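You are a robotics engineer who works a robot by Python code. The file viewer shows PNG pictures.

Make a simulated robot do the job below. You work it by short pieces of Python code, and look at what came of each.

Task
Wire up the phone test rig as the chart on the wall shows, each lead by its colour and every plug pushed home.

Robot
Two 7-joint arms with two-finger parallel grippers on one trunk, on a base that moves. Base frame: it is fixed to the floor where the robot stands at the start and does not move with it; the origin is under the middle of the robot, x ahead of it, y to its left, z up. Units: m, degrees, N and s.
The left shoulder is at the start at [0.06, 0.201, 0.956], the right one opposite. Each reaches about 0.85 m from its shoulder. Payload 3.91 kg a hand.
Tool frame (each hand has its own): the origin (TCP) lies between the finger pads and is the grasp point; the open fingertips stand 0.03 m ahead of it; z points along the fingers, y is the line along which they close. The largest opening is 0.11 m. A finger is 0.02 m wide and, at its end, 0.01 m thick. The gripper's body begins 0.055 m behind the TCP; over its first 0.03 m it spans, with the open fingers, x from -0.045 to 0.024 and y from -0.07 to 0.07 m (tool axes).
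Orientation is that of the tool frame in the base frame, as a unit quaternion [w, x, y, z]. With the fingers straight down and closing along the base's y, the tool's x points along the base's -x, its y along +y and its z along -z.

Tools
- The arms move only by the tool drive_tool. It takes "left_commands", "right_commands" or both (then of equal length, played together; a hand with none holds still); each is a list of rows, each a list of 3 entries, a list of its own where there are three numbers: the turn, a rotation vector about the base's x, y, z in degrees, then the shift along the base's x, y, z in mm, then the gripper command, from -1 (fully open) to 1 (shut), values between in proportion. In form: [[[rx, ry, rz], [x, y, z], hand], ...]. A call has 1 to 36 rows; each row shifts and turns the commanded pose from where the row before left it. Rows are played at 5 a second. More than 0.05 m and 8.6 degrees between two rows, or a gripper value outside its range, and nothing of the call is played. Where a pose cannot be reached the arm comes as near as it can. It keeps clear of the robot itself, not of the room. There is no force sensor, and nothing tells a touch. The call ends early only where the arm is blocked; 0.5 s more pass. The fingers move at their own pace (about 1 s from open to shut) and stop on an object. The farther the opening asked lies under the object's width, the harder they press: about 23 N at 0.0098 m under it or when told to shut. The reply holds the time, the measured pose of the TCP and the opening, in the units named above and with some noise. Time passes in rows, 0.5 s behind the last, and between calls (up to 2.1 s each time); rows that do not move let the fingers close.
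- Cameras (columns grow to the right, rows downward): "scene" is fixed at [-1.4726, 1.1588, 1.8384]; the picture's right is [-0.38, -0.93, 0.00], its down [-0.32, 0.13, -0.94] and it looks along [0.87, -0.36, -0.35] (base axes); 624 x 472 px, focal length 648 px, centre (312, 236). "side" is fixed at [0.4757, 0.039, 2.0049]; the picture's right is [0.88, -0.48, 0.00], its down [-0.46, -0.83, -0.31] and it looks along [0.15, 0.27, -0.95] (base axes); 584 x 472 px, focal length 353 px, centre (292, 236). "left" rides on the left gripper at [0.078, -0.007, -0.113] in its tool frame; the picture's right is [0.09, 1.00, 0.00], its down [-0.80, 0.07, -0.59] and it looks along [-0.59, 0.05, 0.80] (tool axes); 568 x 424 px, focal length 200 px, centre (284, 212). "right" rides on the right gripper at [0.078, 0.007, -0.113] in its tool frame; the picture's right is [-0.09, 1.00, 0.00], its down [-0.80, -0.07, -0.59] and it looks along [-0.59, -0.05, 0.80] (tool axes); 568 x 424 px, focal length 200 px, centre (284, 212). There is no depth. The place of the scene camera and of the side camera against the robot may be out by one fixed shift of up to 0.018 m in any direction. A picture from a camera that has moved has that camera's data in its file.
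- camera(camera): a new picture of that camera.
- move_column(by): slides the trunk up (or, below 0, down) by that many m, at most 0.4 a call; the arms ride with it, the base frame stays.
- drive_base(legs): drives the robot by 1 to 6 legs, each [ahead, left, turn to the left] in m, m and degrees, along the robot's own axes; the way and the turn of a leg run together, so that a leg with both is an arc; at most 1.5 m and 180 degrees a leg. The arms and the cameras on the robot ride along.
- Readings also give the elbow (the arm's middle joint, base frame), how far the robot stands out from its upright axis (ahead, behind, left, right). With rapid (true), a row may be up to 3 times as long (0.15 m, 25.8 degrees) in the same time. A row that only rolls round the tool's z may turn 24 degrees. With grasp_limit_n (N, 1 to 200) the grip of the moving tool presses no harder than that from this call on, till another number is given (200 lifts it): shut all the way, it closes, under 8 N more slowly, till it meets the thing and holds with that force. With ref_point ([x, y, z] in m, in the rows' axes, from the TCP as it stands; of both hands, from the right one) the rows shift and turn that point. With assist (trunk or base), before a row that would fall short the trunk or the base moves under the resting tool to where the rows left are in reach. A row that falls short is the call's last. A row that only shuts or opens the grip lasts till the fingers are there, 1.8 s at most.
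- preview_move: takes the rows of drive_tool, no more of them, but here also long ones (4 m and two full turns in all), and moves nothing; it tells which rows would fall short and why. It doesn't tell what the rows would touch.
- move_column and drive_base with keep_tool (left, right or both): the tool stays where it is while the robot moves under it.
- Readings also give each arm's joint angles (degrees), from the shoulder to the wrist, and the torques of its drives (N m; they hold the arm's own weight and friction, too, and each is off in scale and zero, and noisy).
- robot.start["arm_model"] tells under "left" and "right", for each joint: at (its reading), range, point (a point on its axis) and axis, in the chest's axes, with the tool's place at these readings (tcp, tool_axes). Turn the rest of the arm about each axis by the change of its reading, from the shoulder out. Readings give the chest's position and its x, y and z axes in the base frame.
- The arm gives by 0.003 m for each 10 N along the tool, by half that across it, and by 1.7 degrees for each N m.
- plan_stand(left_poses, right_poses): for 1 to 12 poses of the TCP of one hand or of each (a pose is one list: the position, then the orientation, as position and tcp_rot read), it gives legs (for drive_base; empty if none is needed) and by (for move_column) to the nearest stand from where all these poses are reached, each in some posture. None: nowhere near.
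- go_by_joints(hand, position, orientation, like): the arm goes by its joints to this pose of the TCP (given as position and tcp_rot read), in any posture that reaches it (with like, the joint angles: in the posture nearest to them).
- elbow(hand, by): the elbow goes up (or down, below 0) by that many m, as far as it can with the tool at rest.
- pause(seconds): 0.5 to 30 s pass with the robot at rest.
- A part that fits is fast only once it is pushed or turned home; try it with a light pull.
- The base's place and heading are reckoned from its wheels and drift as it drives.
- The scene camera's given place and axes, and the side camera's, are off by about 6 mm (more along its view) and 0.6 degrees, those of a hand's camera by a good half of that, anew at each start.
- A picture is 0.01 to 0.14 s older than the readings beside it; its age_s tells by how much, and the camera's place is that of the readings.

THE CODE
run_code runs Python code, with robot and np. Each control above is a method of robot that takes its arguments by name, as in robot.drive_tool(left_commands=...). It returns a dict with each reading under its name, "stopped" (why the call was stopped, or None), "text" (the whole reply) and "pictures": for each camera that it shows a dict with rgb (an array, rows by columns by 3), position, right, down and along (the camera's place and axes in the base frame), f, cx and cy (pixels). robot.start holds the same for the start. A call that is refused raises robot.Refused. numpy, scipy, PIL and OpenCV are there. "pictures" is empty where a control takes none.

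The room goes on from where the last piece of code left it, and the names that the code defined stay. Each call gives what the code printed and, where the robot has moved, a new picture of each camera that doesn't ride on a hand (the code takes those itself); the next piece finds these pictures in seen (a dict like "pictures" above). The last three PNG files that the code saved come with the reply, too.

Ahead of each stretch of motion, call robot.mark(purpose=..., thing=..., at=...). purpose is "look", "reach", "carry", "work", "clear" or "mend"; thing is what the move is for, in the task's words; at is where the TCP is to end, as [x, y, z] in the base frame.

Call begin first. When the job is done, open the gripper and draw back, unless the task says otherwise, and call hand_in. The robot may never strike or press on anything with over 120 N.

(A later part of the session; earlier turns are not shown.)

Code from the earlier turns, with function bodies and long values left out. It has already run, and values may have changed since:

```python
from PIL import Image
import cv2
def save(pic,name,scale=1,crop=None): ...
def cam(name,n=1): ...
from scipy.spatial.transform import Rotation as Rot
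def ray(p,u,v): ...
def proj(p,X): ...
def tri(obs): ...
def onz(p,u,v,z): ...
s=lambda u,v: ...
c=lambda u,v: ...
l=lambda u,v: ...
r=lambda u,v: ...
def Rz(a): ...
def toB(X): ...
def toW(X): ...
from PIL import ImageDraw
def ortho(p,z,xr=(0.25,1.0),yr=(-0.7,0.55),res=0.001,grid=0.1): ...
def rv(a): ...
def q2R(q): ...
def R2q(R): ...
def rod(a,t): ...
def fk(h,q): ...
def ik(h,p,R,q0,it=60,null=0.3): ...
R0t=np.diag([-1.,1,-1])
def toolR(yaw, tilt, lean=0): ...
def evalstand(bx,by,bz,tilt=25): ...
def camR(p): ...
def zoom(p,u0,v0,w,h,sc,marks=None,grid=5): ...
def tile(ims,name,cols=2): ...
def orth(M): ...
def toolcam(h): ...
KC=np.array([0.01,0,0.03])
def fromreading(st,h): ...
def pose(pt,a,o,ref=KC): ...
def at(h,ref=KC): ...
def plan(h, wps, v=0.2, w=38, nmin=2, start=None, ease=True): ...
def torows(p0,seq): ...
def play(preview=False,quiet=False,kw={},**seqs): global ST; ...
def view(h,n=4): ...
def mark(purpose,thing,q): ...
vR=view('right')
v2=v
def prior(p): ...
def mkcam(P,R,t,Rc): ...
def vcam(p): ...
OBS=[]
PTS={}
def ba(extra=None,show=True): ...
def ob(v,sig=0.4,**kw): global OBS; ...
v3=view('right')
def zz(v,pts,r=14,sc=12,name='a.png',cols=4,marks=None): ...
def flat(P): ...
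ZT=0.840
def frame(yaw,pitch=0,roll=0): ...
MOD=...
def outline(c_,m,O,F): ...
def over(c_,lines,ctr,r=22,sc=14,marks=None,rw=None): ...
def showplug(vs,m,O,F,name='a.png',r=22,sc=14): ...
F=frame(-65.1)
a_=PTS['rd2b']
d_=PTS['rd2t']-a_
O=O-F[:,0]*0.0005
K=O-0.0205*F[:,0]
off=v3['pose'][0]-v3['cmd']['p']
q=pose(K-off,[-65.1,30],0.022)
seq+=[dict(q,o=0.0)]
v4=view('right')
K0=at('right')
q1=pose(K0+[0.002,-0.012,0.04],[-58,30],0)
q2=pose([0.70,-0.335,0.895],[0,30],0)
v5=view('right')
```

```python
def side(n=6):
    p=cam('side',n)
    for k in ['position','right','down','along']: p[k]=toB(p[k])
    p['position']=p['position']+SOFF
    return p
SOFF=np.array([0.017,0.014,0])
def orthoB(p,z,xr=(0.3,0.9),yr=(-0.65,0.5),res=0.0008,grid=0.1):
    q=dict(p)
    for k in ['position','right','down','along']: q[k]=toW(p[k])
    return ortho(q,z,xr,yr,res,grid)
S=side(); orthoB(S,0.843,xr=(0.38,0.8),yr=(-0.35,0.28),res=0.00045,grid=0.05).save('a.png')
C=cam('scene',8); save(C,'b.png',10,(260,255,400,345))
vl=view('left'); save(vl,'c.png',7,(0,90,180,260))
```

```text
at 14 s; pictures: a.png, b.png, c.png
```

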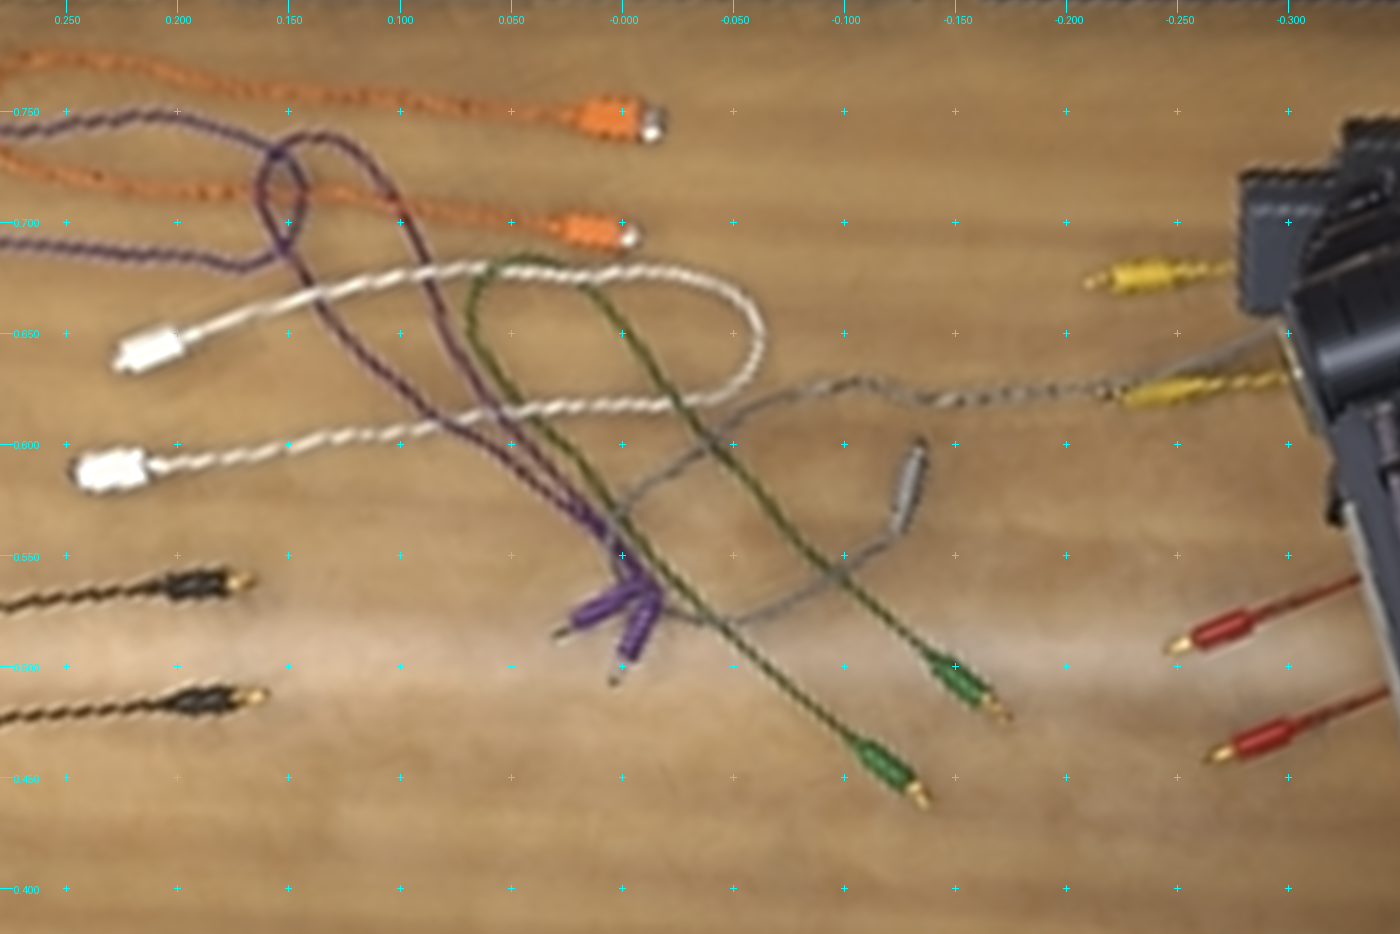

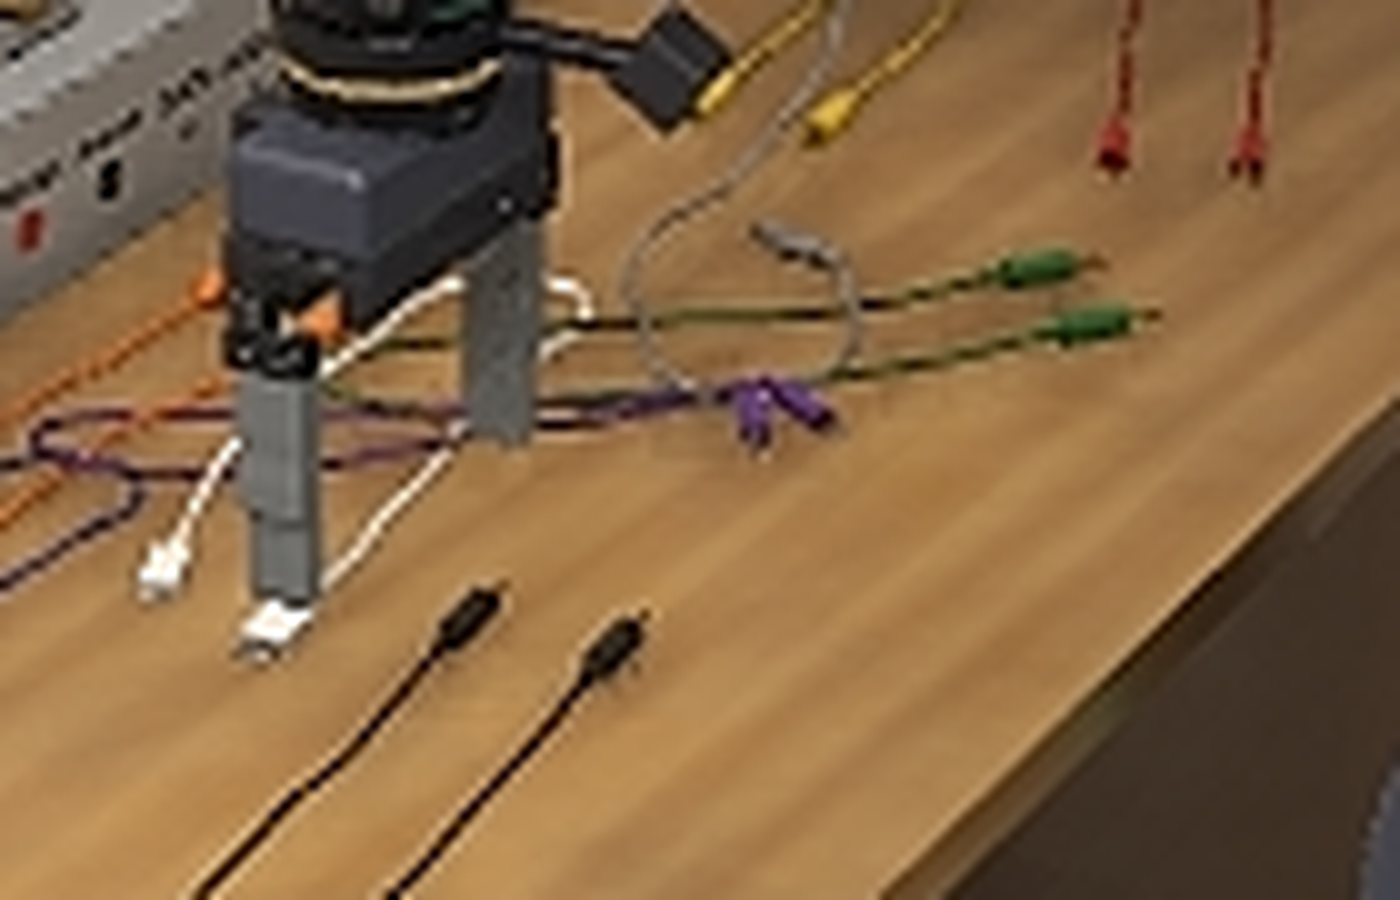

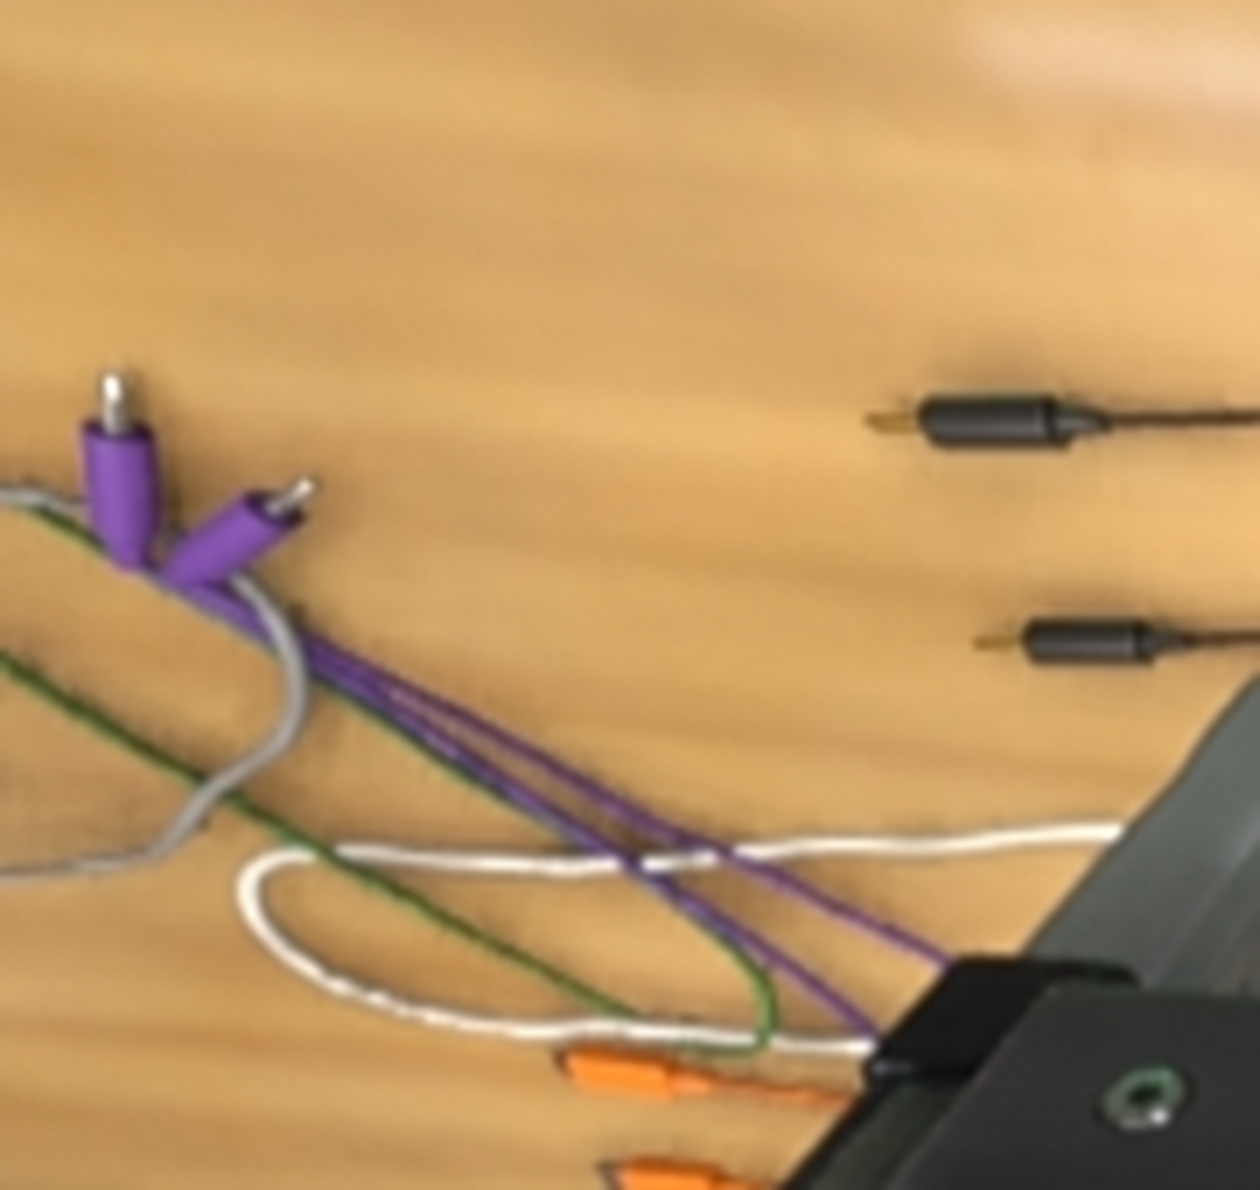

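```python
def panel(v,X=0.80,yr=(-0.6,0.1),zr=(0.83,0.93),res=0.0005,c_=None,raw=False):
    c_=c_ or vcam(v); ys=np.arange(yr[1],yr[0],-res); zs=np.arange(zr[1],zr[0],-res); Y,Z=np.meshgrid(ys,zs)
    W=np.stack([np.full_like(Y,X),Y,Z],-1); uv=proj(c_,W).astype('float32'); uv[((W-c_['position'])@c_['along'])<0.01]=-100
    im=cv2.remap(v['rgb'].astype('float32'),uv[...,0]-0.5,uv[...,1]-0.5,cv2.INTER_CUBIC)
    if raw: return im,uv
    im=Image.fromarray(np.clip(im,0,255).astype('uint8')); d=ImageDraw.Draw(im)
    for y in np.arange(np.ceil(yr[0]/0.01),yr[1]/0.01):
        u=(yr[1]-y*0.01)/res; d.line([(u,0),(u,10 if y%5==0 else 5)],fill=(0,255,255))
        if y%5==0: d.text((u-12,11),'%.2f'%(y*0.01),fill=(0,255,255))
    for z in np.arange(np.ceil(zr[0]/0.01),zr[1]/0.01):
        w=(zr[1]-z*0.01)/res; d.line([(0,w),(8,w)],fill=(0,255,255)); d.text((10,w-5),'%.2f'%(z*0.01),fill=(0,255,255))
    return im
tile([panel(v) for v in [v2,v3,v4,v5]],'a.png',1)
zz(v5,[(148,215),(199,211),(318,202),(359,199),(402,196),(476,190),(518,187),(560,184),(441,173),(418,174),(233,190),(128,198)],name='b.png')
zz(v2,[(373,193),(354,207),(383,168)],name='c.png',cols=3)
```

```text
at 14 s; pictures: a.png, b.png, c.png
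```

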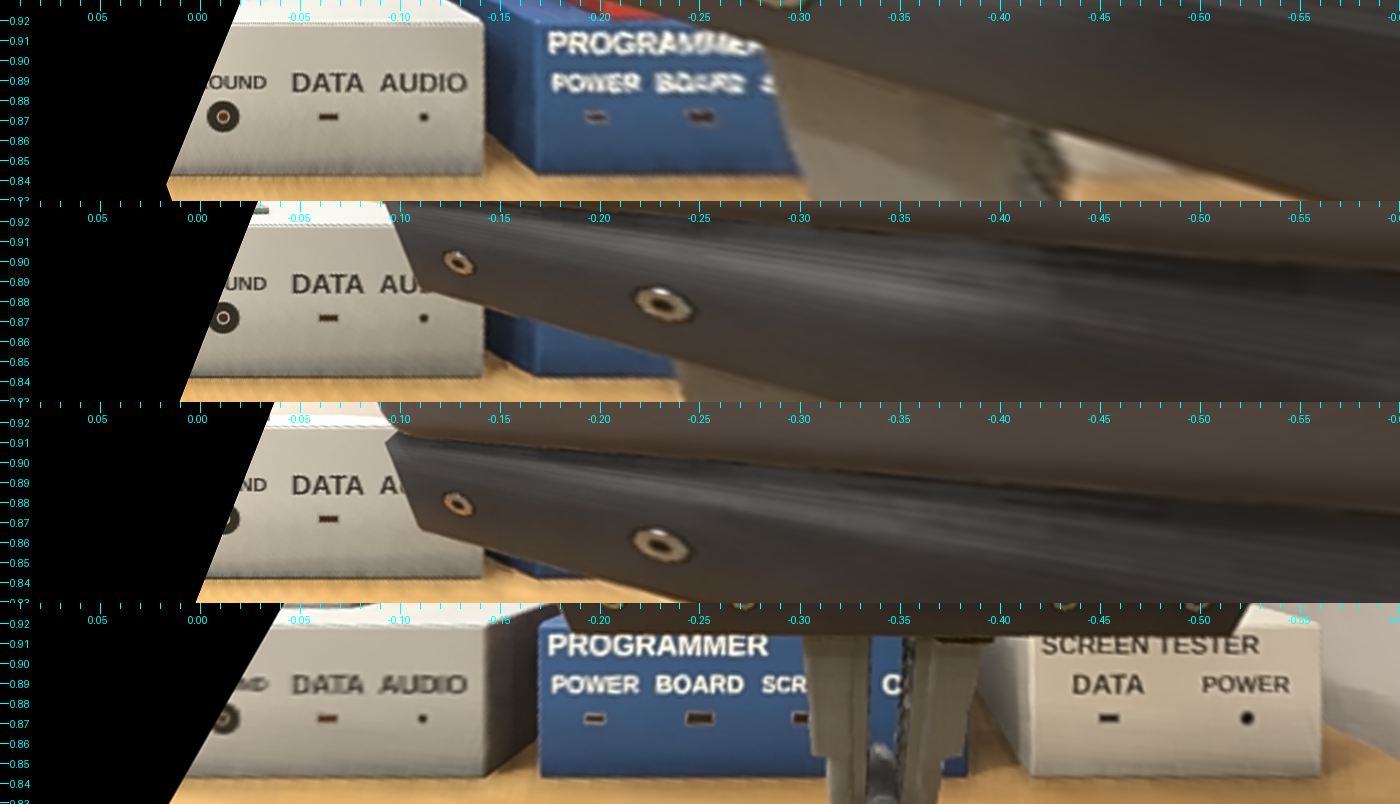

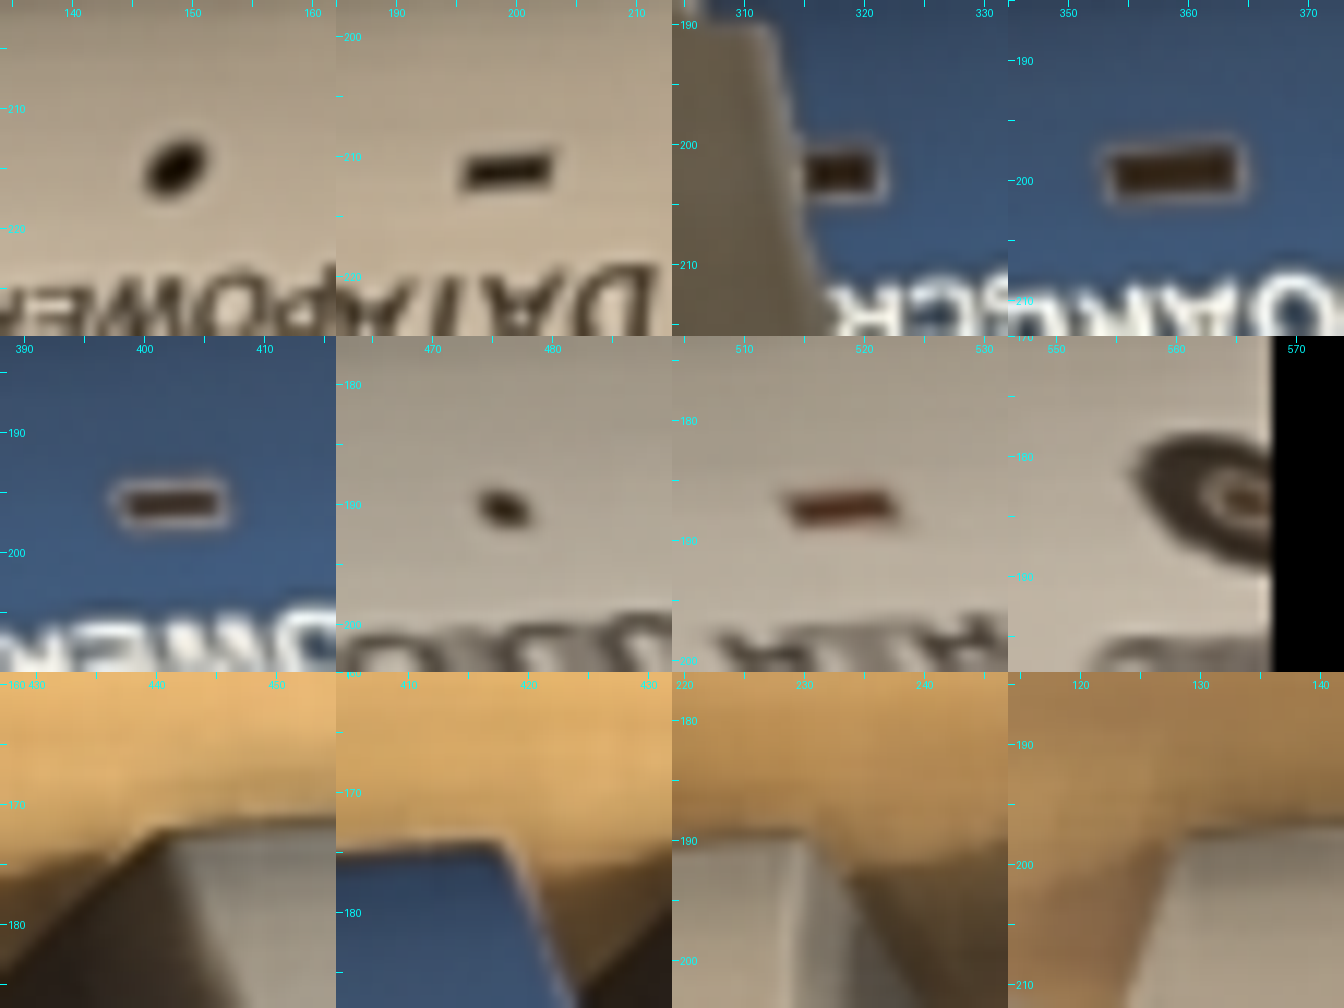

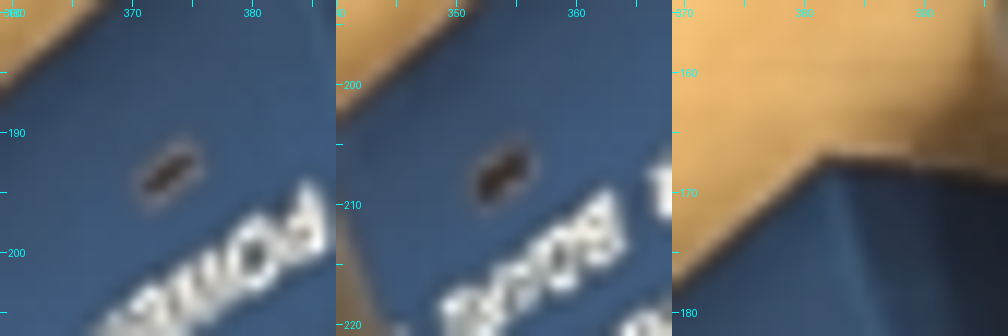

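```python
from scipy.spatial import ConvexHull
from scipy.sparse import lil_matrix
def gmask(v):
    h=v['h'];o=v['st'][h+'_opening']/2;c_=toolcam(h);M=np.zeros((424,568),'uint8')
    def hull(xs,ys,zs):
        uv=proj(c_,[[x,y,z] for x in xs for y in ys for z in zs]); cv2.fillConvexPoly(M,np.round(uv[ConvexHull(uv).vertices]).astype('int32'),1)
    for sg in [-1,1]:
        hull([-0.0105,0.0105],[sg*o,sg*(o+0.0108)],[-0.055,0.0305]); hull([-0.011,0.011],[sg*o,sg*(o+0.0145)],[-0.055,0.003])
    hull([-0.03,0.0245],[-0.055,0.055],[-0.085,-0.054]); hull([-0.03,0.026],[-0.062,0.062],[-0.125,-0.075])
    if o<0.012: hull([-0.02,0.012],[-o,o],[0.012,0.034])
    return cv2.dilate(M,np.ones((3,3),'uint8'))
RES=0.00025
def patch(v,X,hy,hz,c_=None):
    c_=c_ or vcam(v); ny,nz=int(round(hy/RES)),int(round(hz/RES))
    Y,Z=np.meshgrid(X[1]-np.arange(-ny,ny+1)*RES,X[2]-np.arange(-nz,nz+1)*RES); W=np.stack([np.full_like(Y,X[0]),Y,Z],-1)
    if ((W-c_['position'])@c_['along']).min()<0.02: return None,None
    uv=proj(c_,W).astype('float32')
    if 'gray' not in v: v['gray']=(v['rgb']@[0.45,0.45,0.1]).astype('float32'); v['mask']=gmask(v)
    im=cv2.remap(v['gray'],uv[...,0]-0.5,uv[...,1]-0.5,cv2.INTER_CUBIC,borderMode=cv2.BORDER_REPLICATE)
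    bad=cv2.remap(v['mask'],uv[...,0]-0.5,uv[...,1]-0.5,cv2.INTER_NEAREST,borderMode=cv2.BORDER_CONSTANT,borderValue=1)
    return im,bad
FEAT={}
def addfeat(v,n,y,z,hy,hz,sock=False,X=0.80):
    P=np.array([X,y,z])
    if sock:
        for it in range(4):
            im,bad=patch(v,P,hy,hz); lo=im.min(); hi=np.median(np.r_[im[0],im[-1],im[:,0],im[:,-1]]); w=np.clip(lo+0.7*(hi-lo)-im,0,None)
            iz,iy=np.indices(im.shape); P[1]-=((w*iy).sum()/w.sum()-(im.shape[1]-1)/2)*RES; P[2]-=((w*iz).sum()/w.sum()-(im.shape[0]-1)/2)*RES
    im,bad=patch(v,P,hy,hz); FEAT[n]=dict(tpl=im,hy=hy,hz=hz,ref=v['id'],on=True); PTS[n]=P
    ob(v,0.2,**{n:tuple(proj(vcam(v),P))}); 
    if bad.any(): print('masked template',n)
def track(v,sr=0.004,thr=0.8,verbose=False):
    global OBS
    c_=vcam(v);got=[]
    for n,f in FEAT.items():
        if f['ref']==v['id']: continue
        OBS=[o for o in OBS if not(o[0]==v['id'] and o[1]==n)] if f['on'] else OBS
        if not f['on']: continue
        P=PTS[n]; d=P-c_['position']
        if d[0]/np.linalg.norm(d)<0.35: continue
        im,bad=patch(v,P,f['hy']+sr,f['hz']+sr,c_)
        if im is None: continue
        k=int(round(sr/RES))
        if bad[k:-k,k:-k].mean()>0.3: continue
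        Rm=cv2.matchTemplate(cv2.GaussianBlur(im,(0,0),1.5),cv2.GaussianBlur(f['tpl'],(0,0),1.5),cv2.TM_CCOEFF_NORMED); _,mx,_,(a,b)=cv2.minMaxLoc(Rm)
        if mx<thr or not(0<a<2*k and 0<b<2*k) or bad[b:b+f['tpl'].shape[0],a:a+f['tpl'].shape[1]].any(): continue
        da=0.5*(Rm[b,a-1]-Rm[b,a+1])/(Rm[b,a-1]-2*mx+Rm[b,a+1]); db=0.5*(Rm[b-1,a]-Rm[b+1,a])/(Rm[b-1,a]-2*mx+Rm[b+1,a])
        Q=P-[0,(a+da-k)*RES,(b+db-k)*RES]; ob(v,0.2 if mx>0.92 else 0.35,**{n:tuple(proj(c_,Q))}); got.append((n,round(mx,2),((Q-P)[1:]*1000).round(1).tolist()))
    if verbose: print(v['id'],got)
    return len(got)
def cons(P):
    z=[P[n][2] for n in ['rd1t','rd2t','ye1t','gn1t','gn2t','rd1b','rd2b','ye1b']]
    r_=list((np.array(z)-np.mean(z))/0.0005)
    for b in 'smjpkt':
        ns=[n for n in P if n.startswith(b+'_')]
        if len(ns)<2: continue
        A=np.array([P[n] for n in ns]); dy=A[:,1]-A[:,1].mean(); dx=A[:,0]-A[:,0].mean(); sl=(dx@dy)/(dy@dy+1e-4)
        r_+=list((dx-sl*dy)/0.0001)+[sl/0.005]
        zs=np.array([P[n][2] for n in ns if n[2:].isupper()])
        if len(zs)>1: r_+=list((zs-zs.mean())/0.00015)
    return r_
OBS=[o for o in OBS if o[1] not in('jAUDIO','jDATA','jGROUND','jigBR')]
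for n in ('jAUDIO','jDATA','jGROUND','jigBR'): PTS.pop(n)
addfeat(v2,'j_AUDIO',-0.1113,0.8717,0.005,0.005,True);addfeat(v3,'j_DATA',-0.0639,0.8717,0.008,0.005,True);addfeat(v2,'j_GROUND',-0.0114,0.8718,0.0105,0.0105,True)
addfeat(v2,'j_da',-0.055,0.889,0.011,0.008);addfeat(v2,'j_ta',-0.073,0.889,0.011,0.008);addfeat(v2,'j_au',-0.099,0.889,0.011,0.008);addfeat(v2,'j_io',-0.123,0.889,0.012,0.008);addfeat(v2,'j_nd',-0.025,0.889,0.011,0.007)
addfeat(v5,'p_POWER',-0.1975,0.872,0.009,0.006,True);addfeat(v5,'p_BOARD',-0.25,0.872,0.011,0.007,True)
for n,y,z in [('p_po',-0.185,0.889),('p_er',-0.21,0.889),('p_bo',-0.237,0.889),('p_rd',-0.263,0.889),('p_sc',-0.287,0.889)]: addfeat(v5,n,y,z,0.011,0.007)
addfeat(v5,'t_DATA',-0.4545,0.872,0.008,0.005,True);addfeat(v5,'t_POWER',-0.5235,0.872,0.0065,0.0065,True)
for n,y,z in [('t_da',-0.445,0.889),('t_ta',-0.463,0.889),('t_po',-0.511,0.889),('t_er',-0.535,0.889)]: addfeat(v5,n,y,z,0.011,0.007)
for v in [v2,v3,v4,v5]: track(v,verbose=True,thr=0.7)
ob(v5,0.5,ye1t=(449,80),ye1b=(431.5,82.3))
tile([Image.fromarray(v['mask']*90+(v['gray']*0.6).astype('uint8')) for v in [v3,v5]],'a.png')
zz(v5,[(440,81)],name='b.png',r=20,cols=1,marks=proj(vcam(v5),[PTS['ye1t'],PTS['ye1b']]))
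ba(cons,show=2)
```

```text
masked template j_GROUND
2 [('j_DATA', 1.0, [0.0, 0.0]), ('p_POWER', 0.89, [-0.9, -0.9]), ('p_BOARD', 0.88, [-0.7, -0.9]), ('p_po', 0.97, [-0.3, -0.8]), ('p_er', 0.95, [-0.4, -0.7]), ('p_bo', 0.86, [-0.5, -0.9])]
3 [('j_AUDIO', 1.0, [0.0, -0.0]), ('j_da', 0.99, [-0.0, -0.1]), ('j_ta', 0.99, [-0.0, -0.1])]
4 [('j_DATA', 1.0, [-0.0, 0.0]), ('j_da', 0.99, [-0.1, -0.2]), ('j_ta', 0.99, [-0.0, -0.2])]
5 [('j_AUDIO', 1.0, [0.7, 0.7]), ('j_DATA', 0.98, [0.5, 0.7]), ('j_da', 0.91, [-0.1, 0.5]), ('j_ta', 0.88, [-0.1, 0.6]), ('j_au', 0.87, [-0.2, 0.6]), ('j_io', 0.88, [-0.0, 0.6])]
cost 24.5 n 103 hand-eye [ 1.41  0.75  0.06 -0.03  0.01 -0.04 -1.6  -0.48  1.6   0.3   0.24  0.03]
      gn1t [ 0.4391 -0.149   0.8456] [0.7 0.7 0.7] [(1, 0.1, 0.3), (2, -0.6, 0.5)]
      gn2t [ 0.4779 -0.1816  0.8459] [0.6 0.7 0.6] [(1, 0.2, -0.1), (2, 0.3, 0.2), (3, -0.2, 0.1)]
      gy1r [ 0.6381 -0.0889  0.8455] [0.9 1.6 1.9] [(2, -0.2, -0.0), (3, 0.1, 0.0)]
      gy1s [ 0.6335 -0.0789  0.8466] [0.8 1.5 1.8] [(2, -0.0, -0.0), (3, 0.0, 0.0)]
      gy2r [ 0.5929 -0.1153  0.8458] [0.5 2.  1.9] [(2, -0.2, -0.0), (3, 0.2, 0.0)]
   j_AUDIO [ 0.8    -0.1117  0.8716] [0.6 0.6 0.6] [(2, 0.1, -0.0), (3, 0.1, 0.0), (5, -0.2, -0.0)]
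    j_DATA [ 0.8    -0.064   0.8716] [0.7 0.6 0.6] [(3, 0.0, 0.0), (2, 0.1, 0.0), (4, 0.0, -0.1), (5, -0.1, 0.0)]
  j_GROUND [ 0.8001 -0.0114  0.8716] [0.8 0.6 0.6] [(2, 0.0, 0.0)]
      j_au [ 0.8001 -0.0992  0.8888] [0.7 0.6 0.6] [(2, -0.1, -0.0), (5, 0.3, -0.0)]
      j_da [ 0.8001 -0.055   0.8887] [0.7 0.6 0.6] [(2, -0.0, -0.0), (3, -0.1, -0.0), (4, 0.0, 0.0), (5, 0.2, 0.0)]
      j_io [ 0.8001 -0.1232  0.8889] [0.6 0.6 0.6] [(2, -0.1, 0.0), (5, 0.2, -0.0)]
      j_nd [ 0.8001 -0.025   0.8887] [0.7 0.6 0.6] [(2, 0.0, -0.0)]
      j_ta [ 0.8001 -0.073   0.8888] [0.7 0.6 0.6] [(2, -0.0, -0.0), (3, -0.0, -0.0), (4, -0.0, 0.0), (5, 0.2, -0.0)]
   p_BOARD [ 0.8001 -0.2503  0.872 ] [0.6 0.6 0.6] [(5, -0.0, -0.1), (2, 0.1, 0.0)]
   p_POWER [ 0.8001 -0.1979  0.872 ] [0.6 0.6 0.6] [(5, -0.0, 0.1), (2, 0.2, 0.0)]
      p_bo [ 0.8001 -0.2375  0.8885] [0.6 0.6 0.6] [(5, 0.0, -0.0), (2, 0.0, 0.1)]
      p_er [ 0.8001 -0.2105  0.8885] [0.6 0.6 0.6] [(5, 0.0, -0.0), (2, -0.0, 0.0)]
      p_po [ 0.8001 -0.1854  0.8884] [0.6 0.6 0.6] [(5, 0.0, -0.0), (2, -0.0, 0.0)]
      p_rd [ 0.8001 -0.2635  0.8886] [0.7 0.6 0.6] [(5, -0.0, 0.0)]
      p_sc [ 0.8001 -0.2875  0.8887] [0.7 0.7 0.6] [(5, -0.0, 0.0)]
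      rd1b [ 0.5127 -0.2648  0.8464] [0.6 0.8 0.7] [(1, -0.1, -0.0), (2, 0.0, -0.3), (3, -0.0, 0.2)]
      rd1t [ 0.5077 -0.2535  0.8464] [0.6 0.8 0.7] [(1, -0.1, -0.0), (2, 0.2, -0.5), (3, -0.1, 0.3)]
      rd2b [ 0.4643 -0.2841  0.8462] [0.7 0.8 0.7] [(1, 0.1, -0.2), (2, 0.5, 0.2), (3, -0.2, -0.0)]
      rd2t [ 0.4597 -0.2718  0.8465] [0.7 0.8 0.7] [(1, -0.2, 0.2), (2, -0.0, -0.3), (3, -0.2, -0.0)]
    t_DATA [ 0.5727 -0.3301  0.983 ] [345.7 189.1 167.8] [(5, -0.0, -0.0)]
   t_POWER [ 0.5727 -0.3303  0.983 ] [345.7 293.5 167.6] [(5, -0.0, -0.0)]
      t_da [ 0.5727 -0.3301  0.9831] [345.7 175.1 143. ] [(5, -0.0, -0.0)]
      t_er [ 0.5727 -0.3303  0.9831] [345.7 311.  142.7] [(5, -0.0, -0.0)]
      t_po [ 0.5727 -0.3303  0.9831] [345.7 274.8 142.8] [(5, -0.0, -0.0)]
      t_ta [ 0.5727 -0.3301  0.9831] [345.7 202.3 142.9] [(5, -0.0, -0.0)]
      ye1b [ 0.673  -0.2275  0.8464] [0.5 0.6 0.6] [(1, 0.3, 0.1), (2, -0.3, -0.5), (3, -0.4, 0.0), (5, -0.2, 0.2)]
      ye1t [ 0.6721 -0.2162  0.8467] [0.5 0.6 0.6] [(1, 0.0, -0.1), (2, 0.0, 0.3), (3, 0.3, -0.7), (5, -0.1, -0.2)]
view 1 [ 0.5   0.43  0.1   0.02 -0.02 -0.01]
view 2 [ 0.01  0.06 -0.06  0.05 -0.01  0.07]
view 3 [-0.68  0.12  0.27 -0.02  0.06 -0.07]
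view 4 [-0.08 -0.07  0.12  0.   -0.01 -0.  ]
view 5 [ 0.19 -0.57 -0.45 -0.03 -0.01 -0.  ]
at 14 s; pictures: a.png, b.png
```

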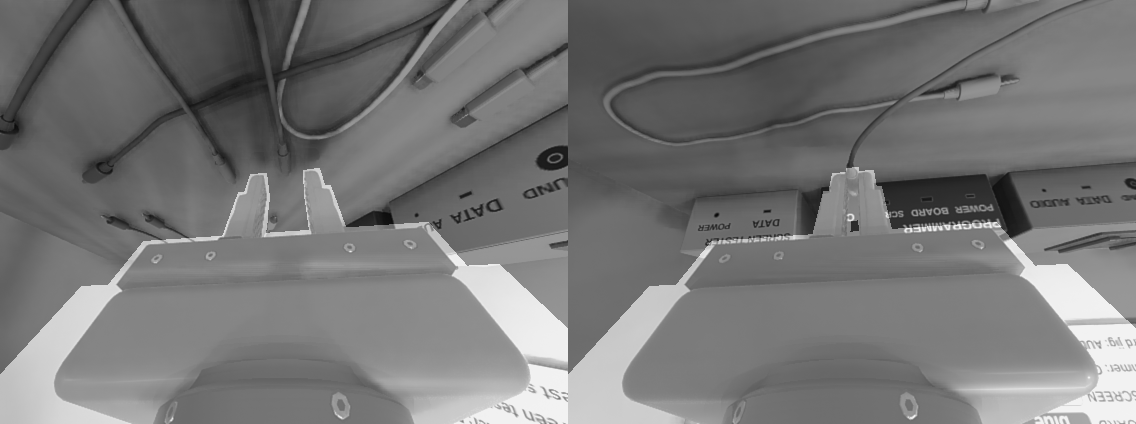

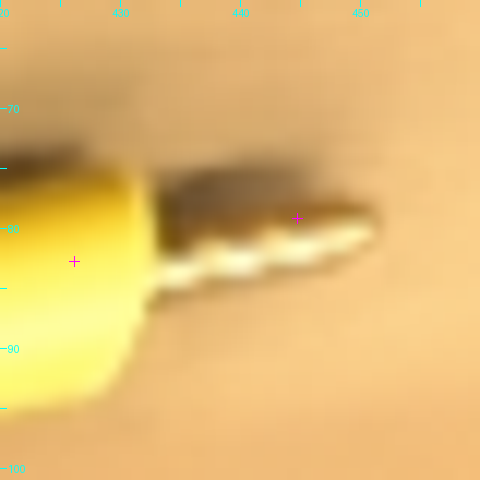

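```python
cons0=cons
def cons(P):
    r_=cons0(P); xj=P['j_DATA'][0]
    for b in 'smpkt':
        ns=[n for n in P if n.startswith(b+'_')]
        if ns: r_.append((np.mean([P[n][0] for n in ns])-xj)/(0.001 if b in 'spt' else 0.003))
    return r_
def onx(c_,u,v,x):
    o,d=ray(c_,u,v);return o+d*(x-o[0])/d[0]
for o in OBS:
    if o[1].startswith('t_'): PTS[o[1]]=onx(vcam(v5),o[2],o[3],0.8001)
ba(cons,show=False); print({n:PTS[n] for n in PTS if n[2:].isupper()})
ZT=0.841
def grip(v,O,F):
    P,R=v['pose'] if 'pose' in v else prior(v); Ot=R.T@(O-P); Ot[1]=0; return Ot,R.T@F
def showgrip(vs,m,G,name='b.png',r=22,sc=16,marks=None):
    ims=[]
    for v in vs:
        c_=toolcam(v['h']); c_['rgb']=v['rgb']; mk=None if marks is None else proj(vcam(v),marks)
        ims.append(over(c_,outline(c_,m,*G),proj(c_,G[0]-G[1][:,0]*0.008),r,sc,marks=mk))
    tile(ims,name,min(2,len(ims)))
print('K at grasp',v4['pose'][0]+v4['pose'][1]@KC)
F0=toolR(0,30).T   # nominal plug axes in the tool frame
O=onz(vcam(v3),283.2,151.9,ZT+0.0045)+F[:,0]*0.0255
G=(grip(v4,O,F)[0],F0); print(G[0],F0.T@(G[0]-KC))
def tippose(G,m,tip,o=0.0,yaw=0,pitch=0,roll=0):
    # tool pose that puts the plug's tip at `tip`, its axis square to the panel
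    R=frame(yaw,pitch,roll)@G[1].T; M=R@R0t.T; e=Rot.from_matrix(M).as_euler('ZXY',degrees=True)
    return pose(tip,[e[0],-e[2],e[1]],o,ref=G[0]+G[1][:,0]*MOD[m]['tip'])
q=tippose(G,'barrel',[0.775,-0.354,0.8725]); print(q)
mark('carry','grey lead',q); play(right=plan('right',[q],v=0.1))
v6=view('right'); print(track(v6)); ba(cons,show=False); save(v6,'a.png',2.5); showgrip([v5,v6],'barrel',G,marks=[[0.8,-0.3555,0.872]])
```

```text
cost 24.5 n 105 hand-eye [ 1.41  0.75  0.06 -0.03  0.01 -0.04 -1.6  -0.48  1.6   0.3   0.25  0.04]
{'j_AUDIO': array([ 0.8001, -0.1117,  0.8717]), 'j_DATA': array([ 0.8001, -0.0641,  0.8717]), 'j_GROUND': array([ 0.8001, -0.0114,  0.8716]), 'p_POWER': array([ 0.8001, -0.198 ,  0.872 ]), 'p_BOARD': array([ 0.8001, -0.2503,  0.872 ]), 't_DATA': array([ 0.8   , -0.4545,  0.8727]), 't_POWER': array([ 0.8001, -0.5234,  0.8727])}
K at grasp [ 0.6402 -0.0945  0.8412]
[-0.0091  0.      0.036 ] [0.0195 0.     0.0043]
{'p': array([ 0.7421, -0.354 ,  0.8992]), 'a': array([-0., 30.,  0.]), 'o': 0.0}
right n 4 t 15.8 K [ 0.7485 -0.354   0.8682] err mm [-2.4  0.5  0. ] deg [ 0.06  0.05 -0.2 ] open 0.0085 q [8.4, 35.9, 7.7, 80.6, -35.4, 36.4, 15.4] tq [-4.37, -21.63, 3.3, -6.01, -0.11, -0.53, -0.02]
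15
cost 27.1 n 135 hand-eye [ 1.41  0.75  0.06 -0.03  0.01 -0.04 -1.61 -0.46  1.44  0.28  0.27  0.06]
at 16 s; pictures: scene, side, a.png, b.png
```

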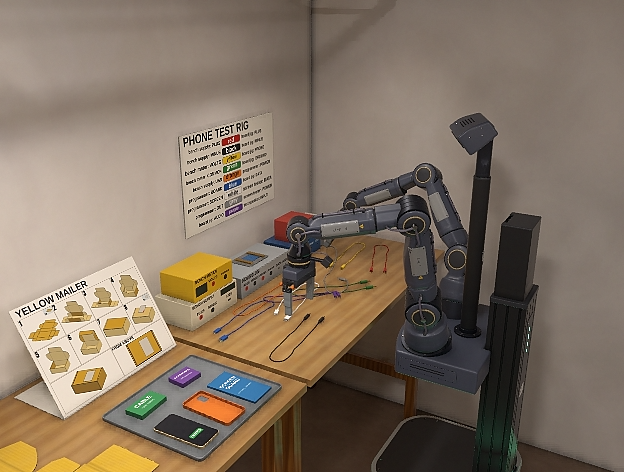

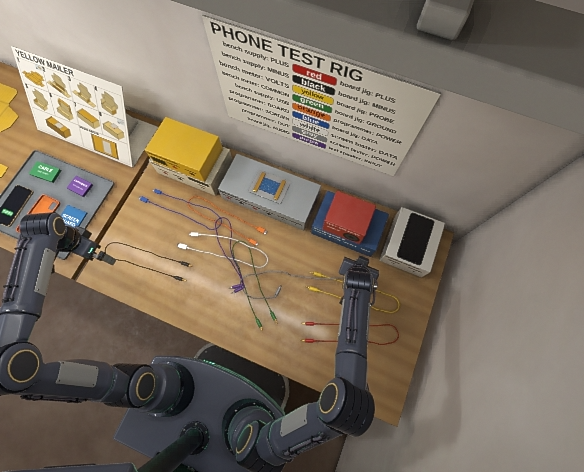

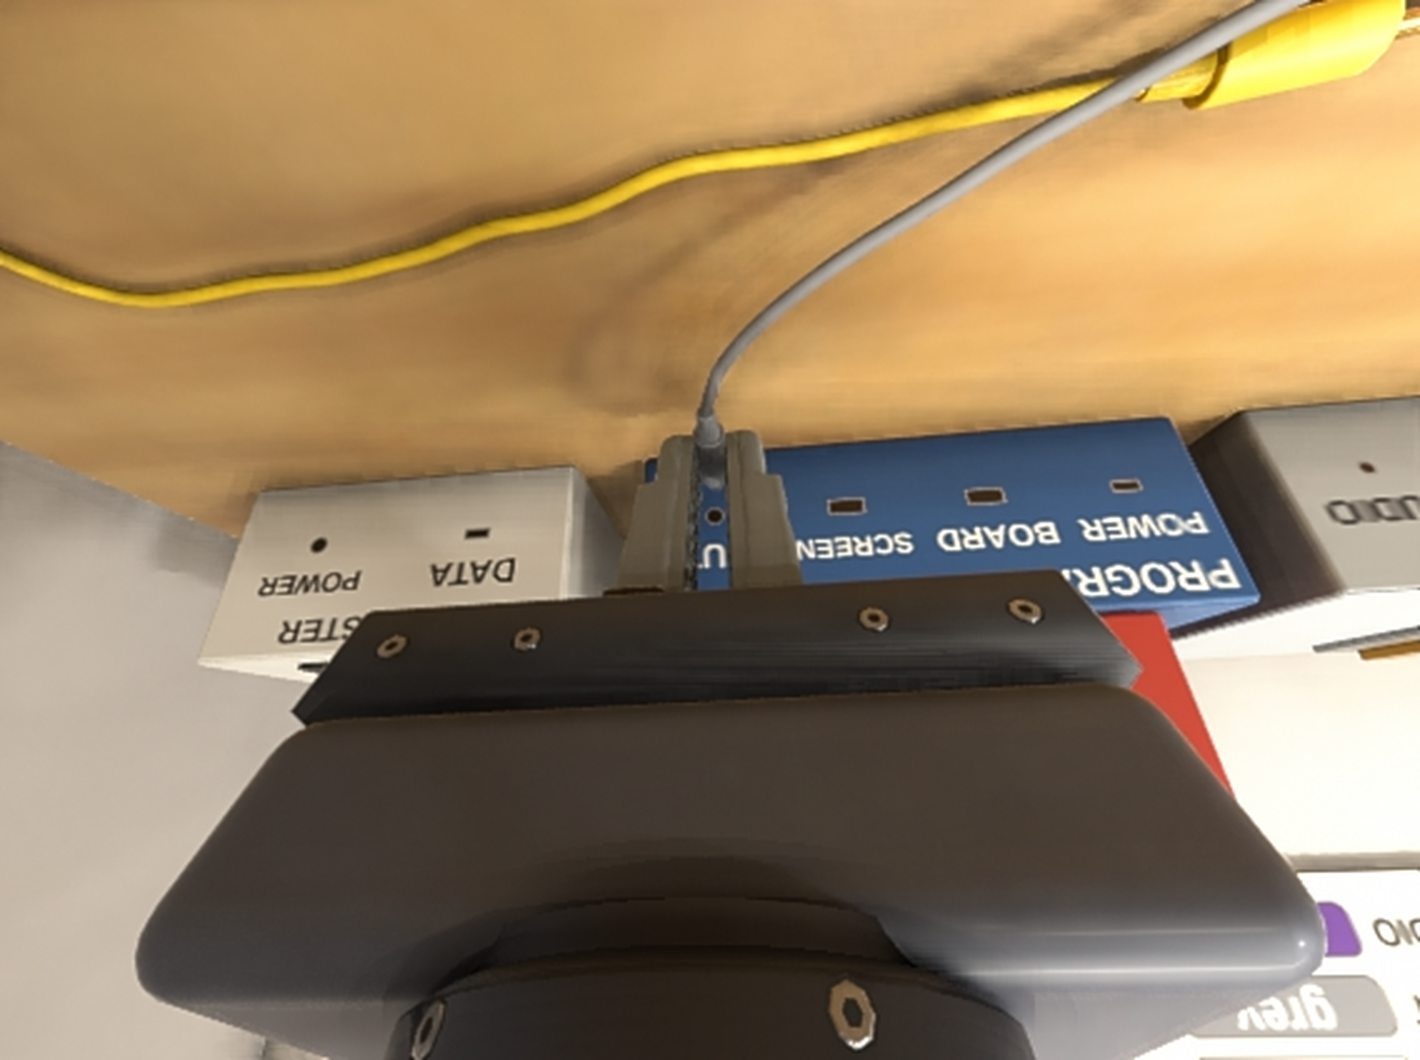

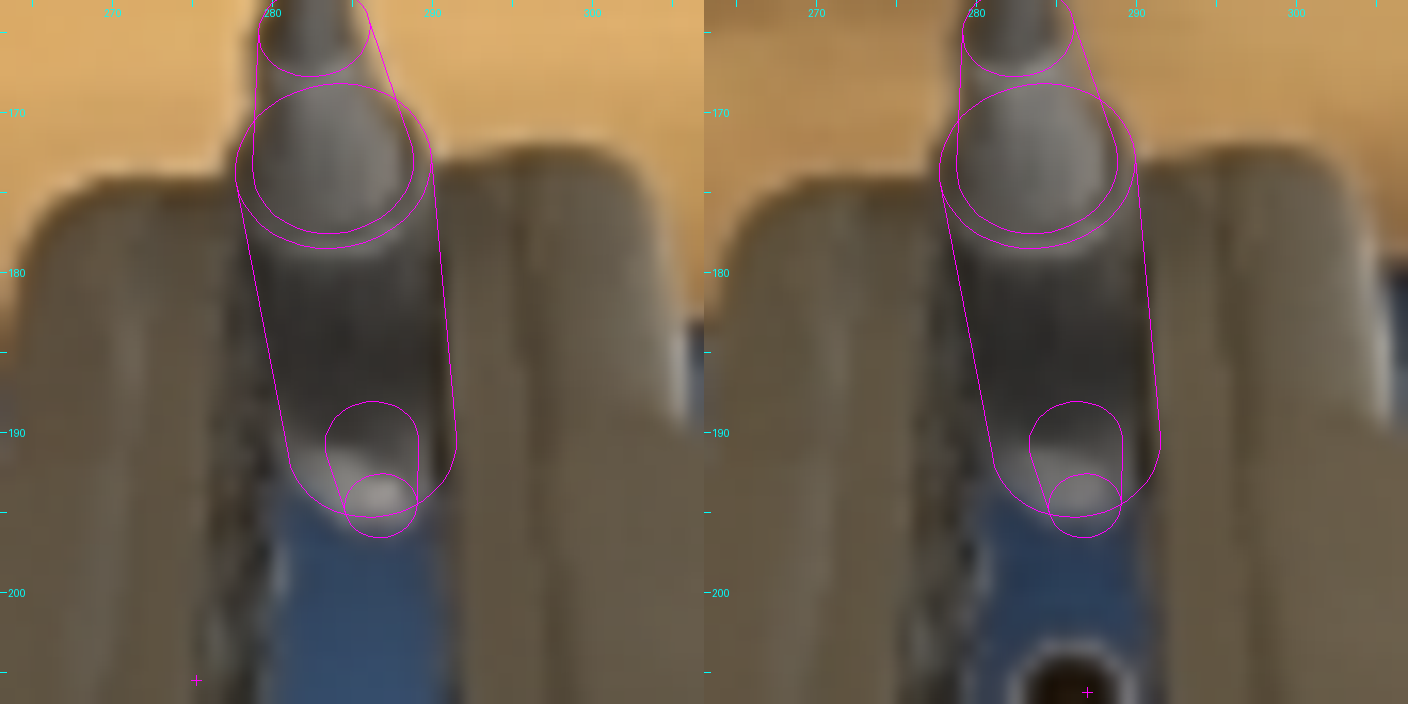

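```python
addfeat(v6,'p_OUT',-0.3565,0.872,0.0036,0.0045,True); FEAT['p_OUT']['on']=False
addfeat(v6,'p_SCREEN',-0.303,0.872,0.011,0.007,True);addfeat(v6,'p_ee',-0.308,0.889,0.009,0.007)
ba(cons,show=False); print({n:PTS[n] for n in PTS if n[2:].isupper()})
def tipnow(v,G,m):
    P,R=v['pose']; Fw=R@G[1]; return P+R@(G[0]+G[1][:,0]*MOD[m]['tip']),Rot.from_matrix(Fw).as_euler('ZYX',degrees=True)*[1,-1,1]
def corr(v,G,m,tip,o=0.0,**k):
    # commanded pose that takes the tip from where view v finds it to `tip`
    P,R=v['pose']; Rc=toolR(*v['cmd']['a']); ref=G[0]+G[1][:,0]*MOD[m]['tip']
    e=(P+R@ref)-(v['cmd']['p']+Rc@ref); return tippose(G,m,np.array(tip)-e,o,**k)
G[0][1]=-0.0002
print(tipnow(v6,G,'barrel'))
So=PTS['p_OUT']; q=corr(v6,G,'barrel',So-[0.003,0,0]); mark('carry','grey lead',q); play(right=plan('right',[q],v=0.06))
v7=view('right'); print(track(v7)); ba(cons,show=False); print(tipnow(v7,G,'barrel'),PTS['p_OUT']); showgrip([v6,v7],'barrel',G,marks=[PTS['p_OUT']],r=26,sc=13)
```

```text
masked template p_OUT
cost 27.2 n 137 hand-eye [ 1.41  0.75  0.06 -0.03  0.01 -0.04 -1.61 -0.48  1.43  0.27  0.28  0.08]
{'j_AUDIO': array([ 0.8006, -0.1118,  0.8715]), 'j_DATA': array([ 0.8006, -0.0642,  0.8715]), 'j_GROUND': array([ 0.8007, -0.0113,  0.8715]), 'p_POWER': array([ 0.8006, -0.1983,  0.8717]), 'p_BOARD': array([ 0.8006, -0.2507,  0.8717]), 't_DATA': array([ 0.8007, -0.4555,  0.8718]), 't_POWER': array([ 0.8007, -0.5246,  0.8718]), 'p_OUT': array([ 0.8007, -0.3567,  0.8717]), 'p_SCREEN': array([ 0.8007, -0.3043,  0.8717])}
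(array([ 0.7738, -0.3541,  0.8731]), array([-0.1619, -0.0601,  0.0488]))
right n 4 t 17.2 K [ 0.7724 -0.3566  0.8668] err mm [-0.9  1.   0.4] deg [ 0.06  0.05 -0.2 ] open 0.0085 q [8.4, 39.8, 8.3, 74.1, -34.5, 38.7, 13.5] tq [-4.48, -22.37, 3.03, -6.09, -0.1, -0.57, -0.01]
15
cost 29.1 n 167 hand-eye [ 1.41  0.75  0.06 -0.03  0.01 -0.04 -1.52 -0.42  1.32  0.28  0.27  0.09]
(array([ 0.7978, -0.3559,  0.8708]), array([-0.1481, -0.0826,  0.0679])) [ 0.8011 -0.3571  0.8716]
at 17 s; pictures: scene, side, b.png
```

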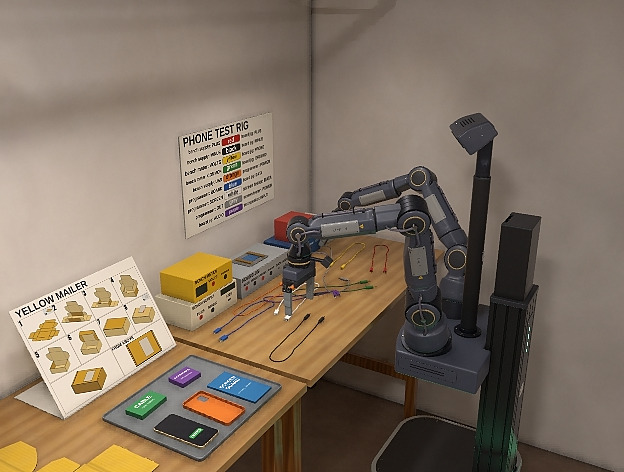

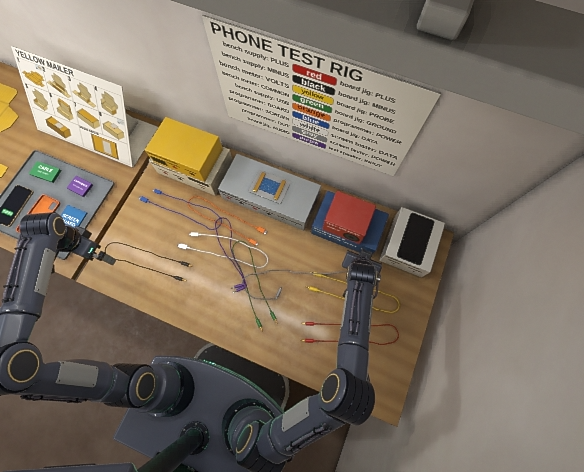

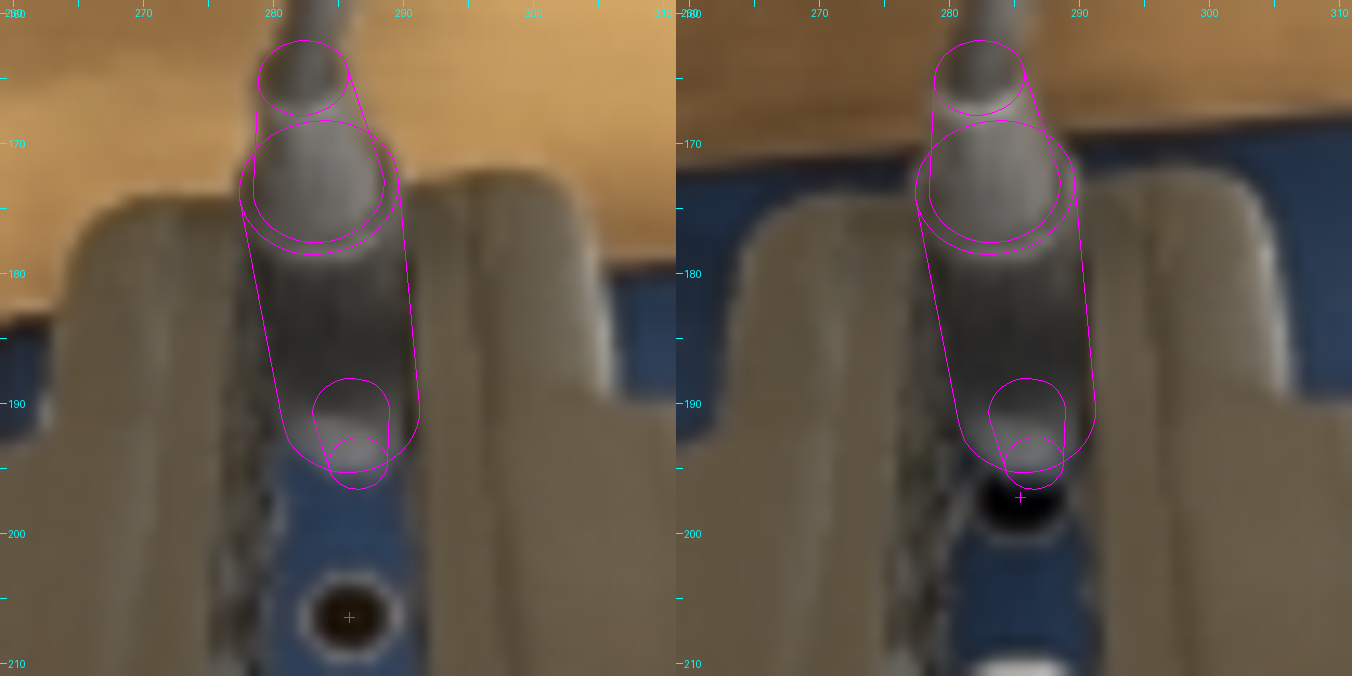

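```python
q=corr(v7,G,'barrel',PTS['p_OUT']-[0.0012,0,0]); mark('work','grey lead',q); play(right=plan('right',[q],v=0.03,nmin=1,ease=False))
v8=view('right'); print(track(v8)); ba(cons,show=False); print(tipnow(v8,G,'barrel'),PTS['p_OUT']); showgrip([v7,v8],'barrel',G,marks=[PTS['p_OUT']],r=26,sc=13)
```

```text
right n 1 t 18.1 K [ 0.7746 -0.3578  0.8676] err mm [ 0.7  1.1 -0.2] deg [-0.05  0.24 -0.49] open 0.0085 q [8.4, 40.1, 8.3, 73.3, -34.4, 39.2, 13.3] tq [-4.72, -21.45, 4.3, -6.34, 0.09, -0.56, -0.15]
15
cost 31.3 n 197 hand-eye [ 1.41  0.75  0.06 -0.03  0.01 -0.04 -1.5  -0.47  1.2   0.26  0.28  0.09]
(array([ 0.8002, -0.3572,  0.8723]), array([-0.2696, -0.115 , -0.004 ])) [ 0.8014 -0.3574  0.8715]
at 18 s; pictures: scene, side, b.png
```

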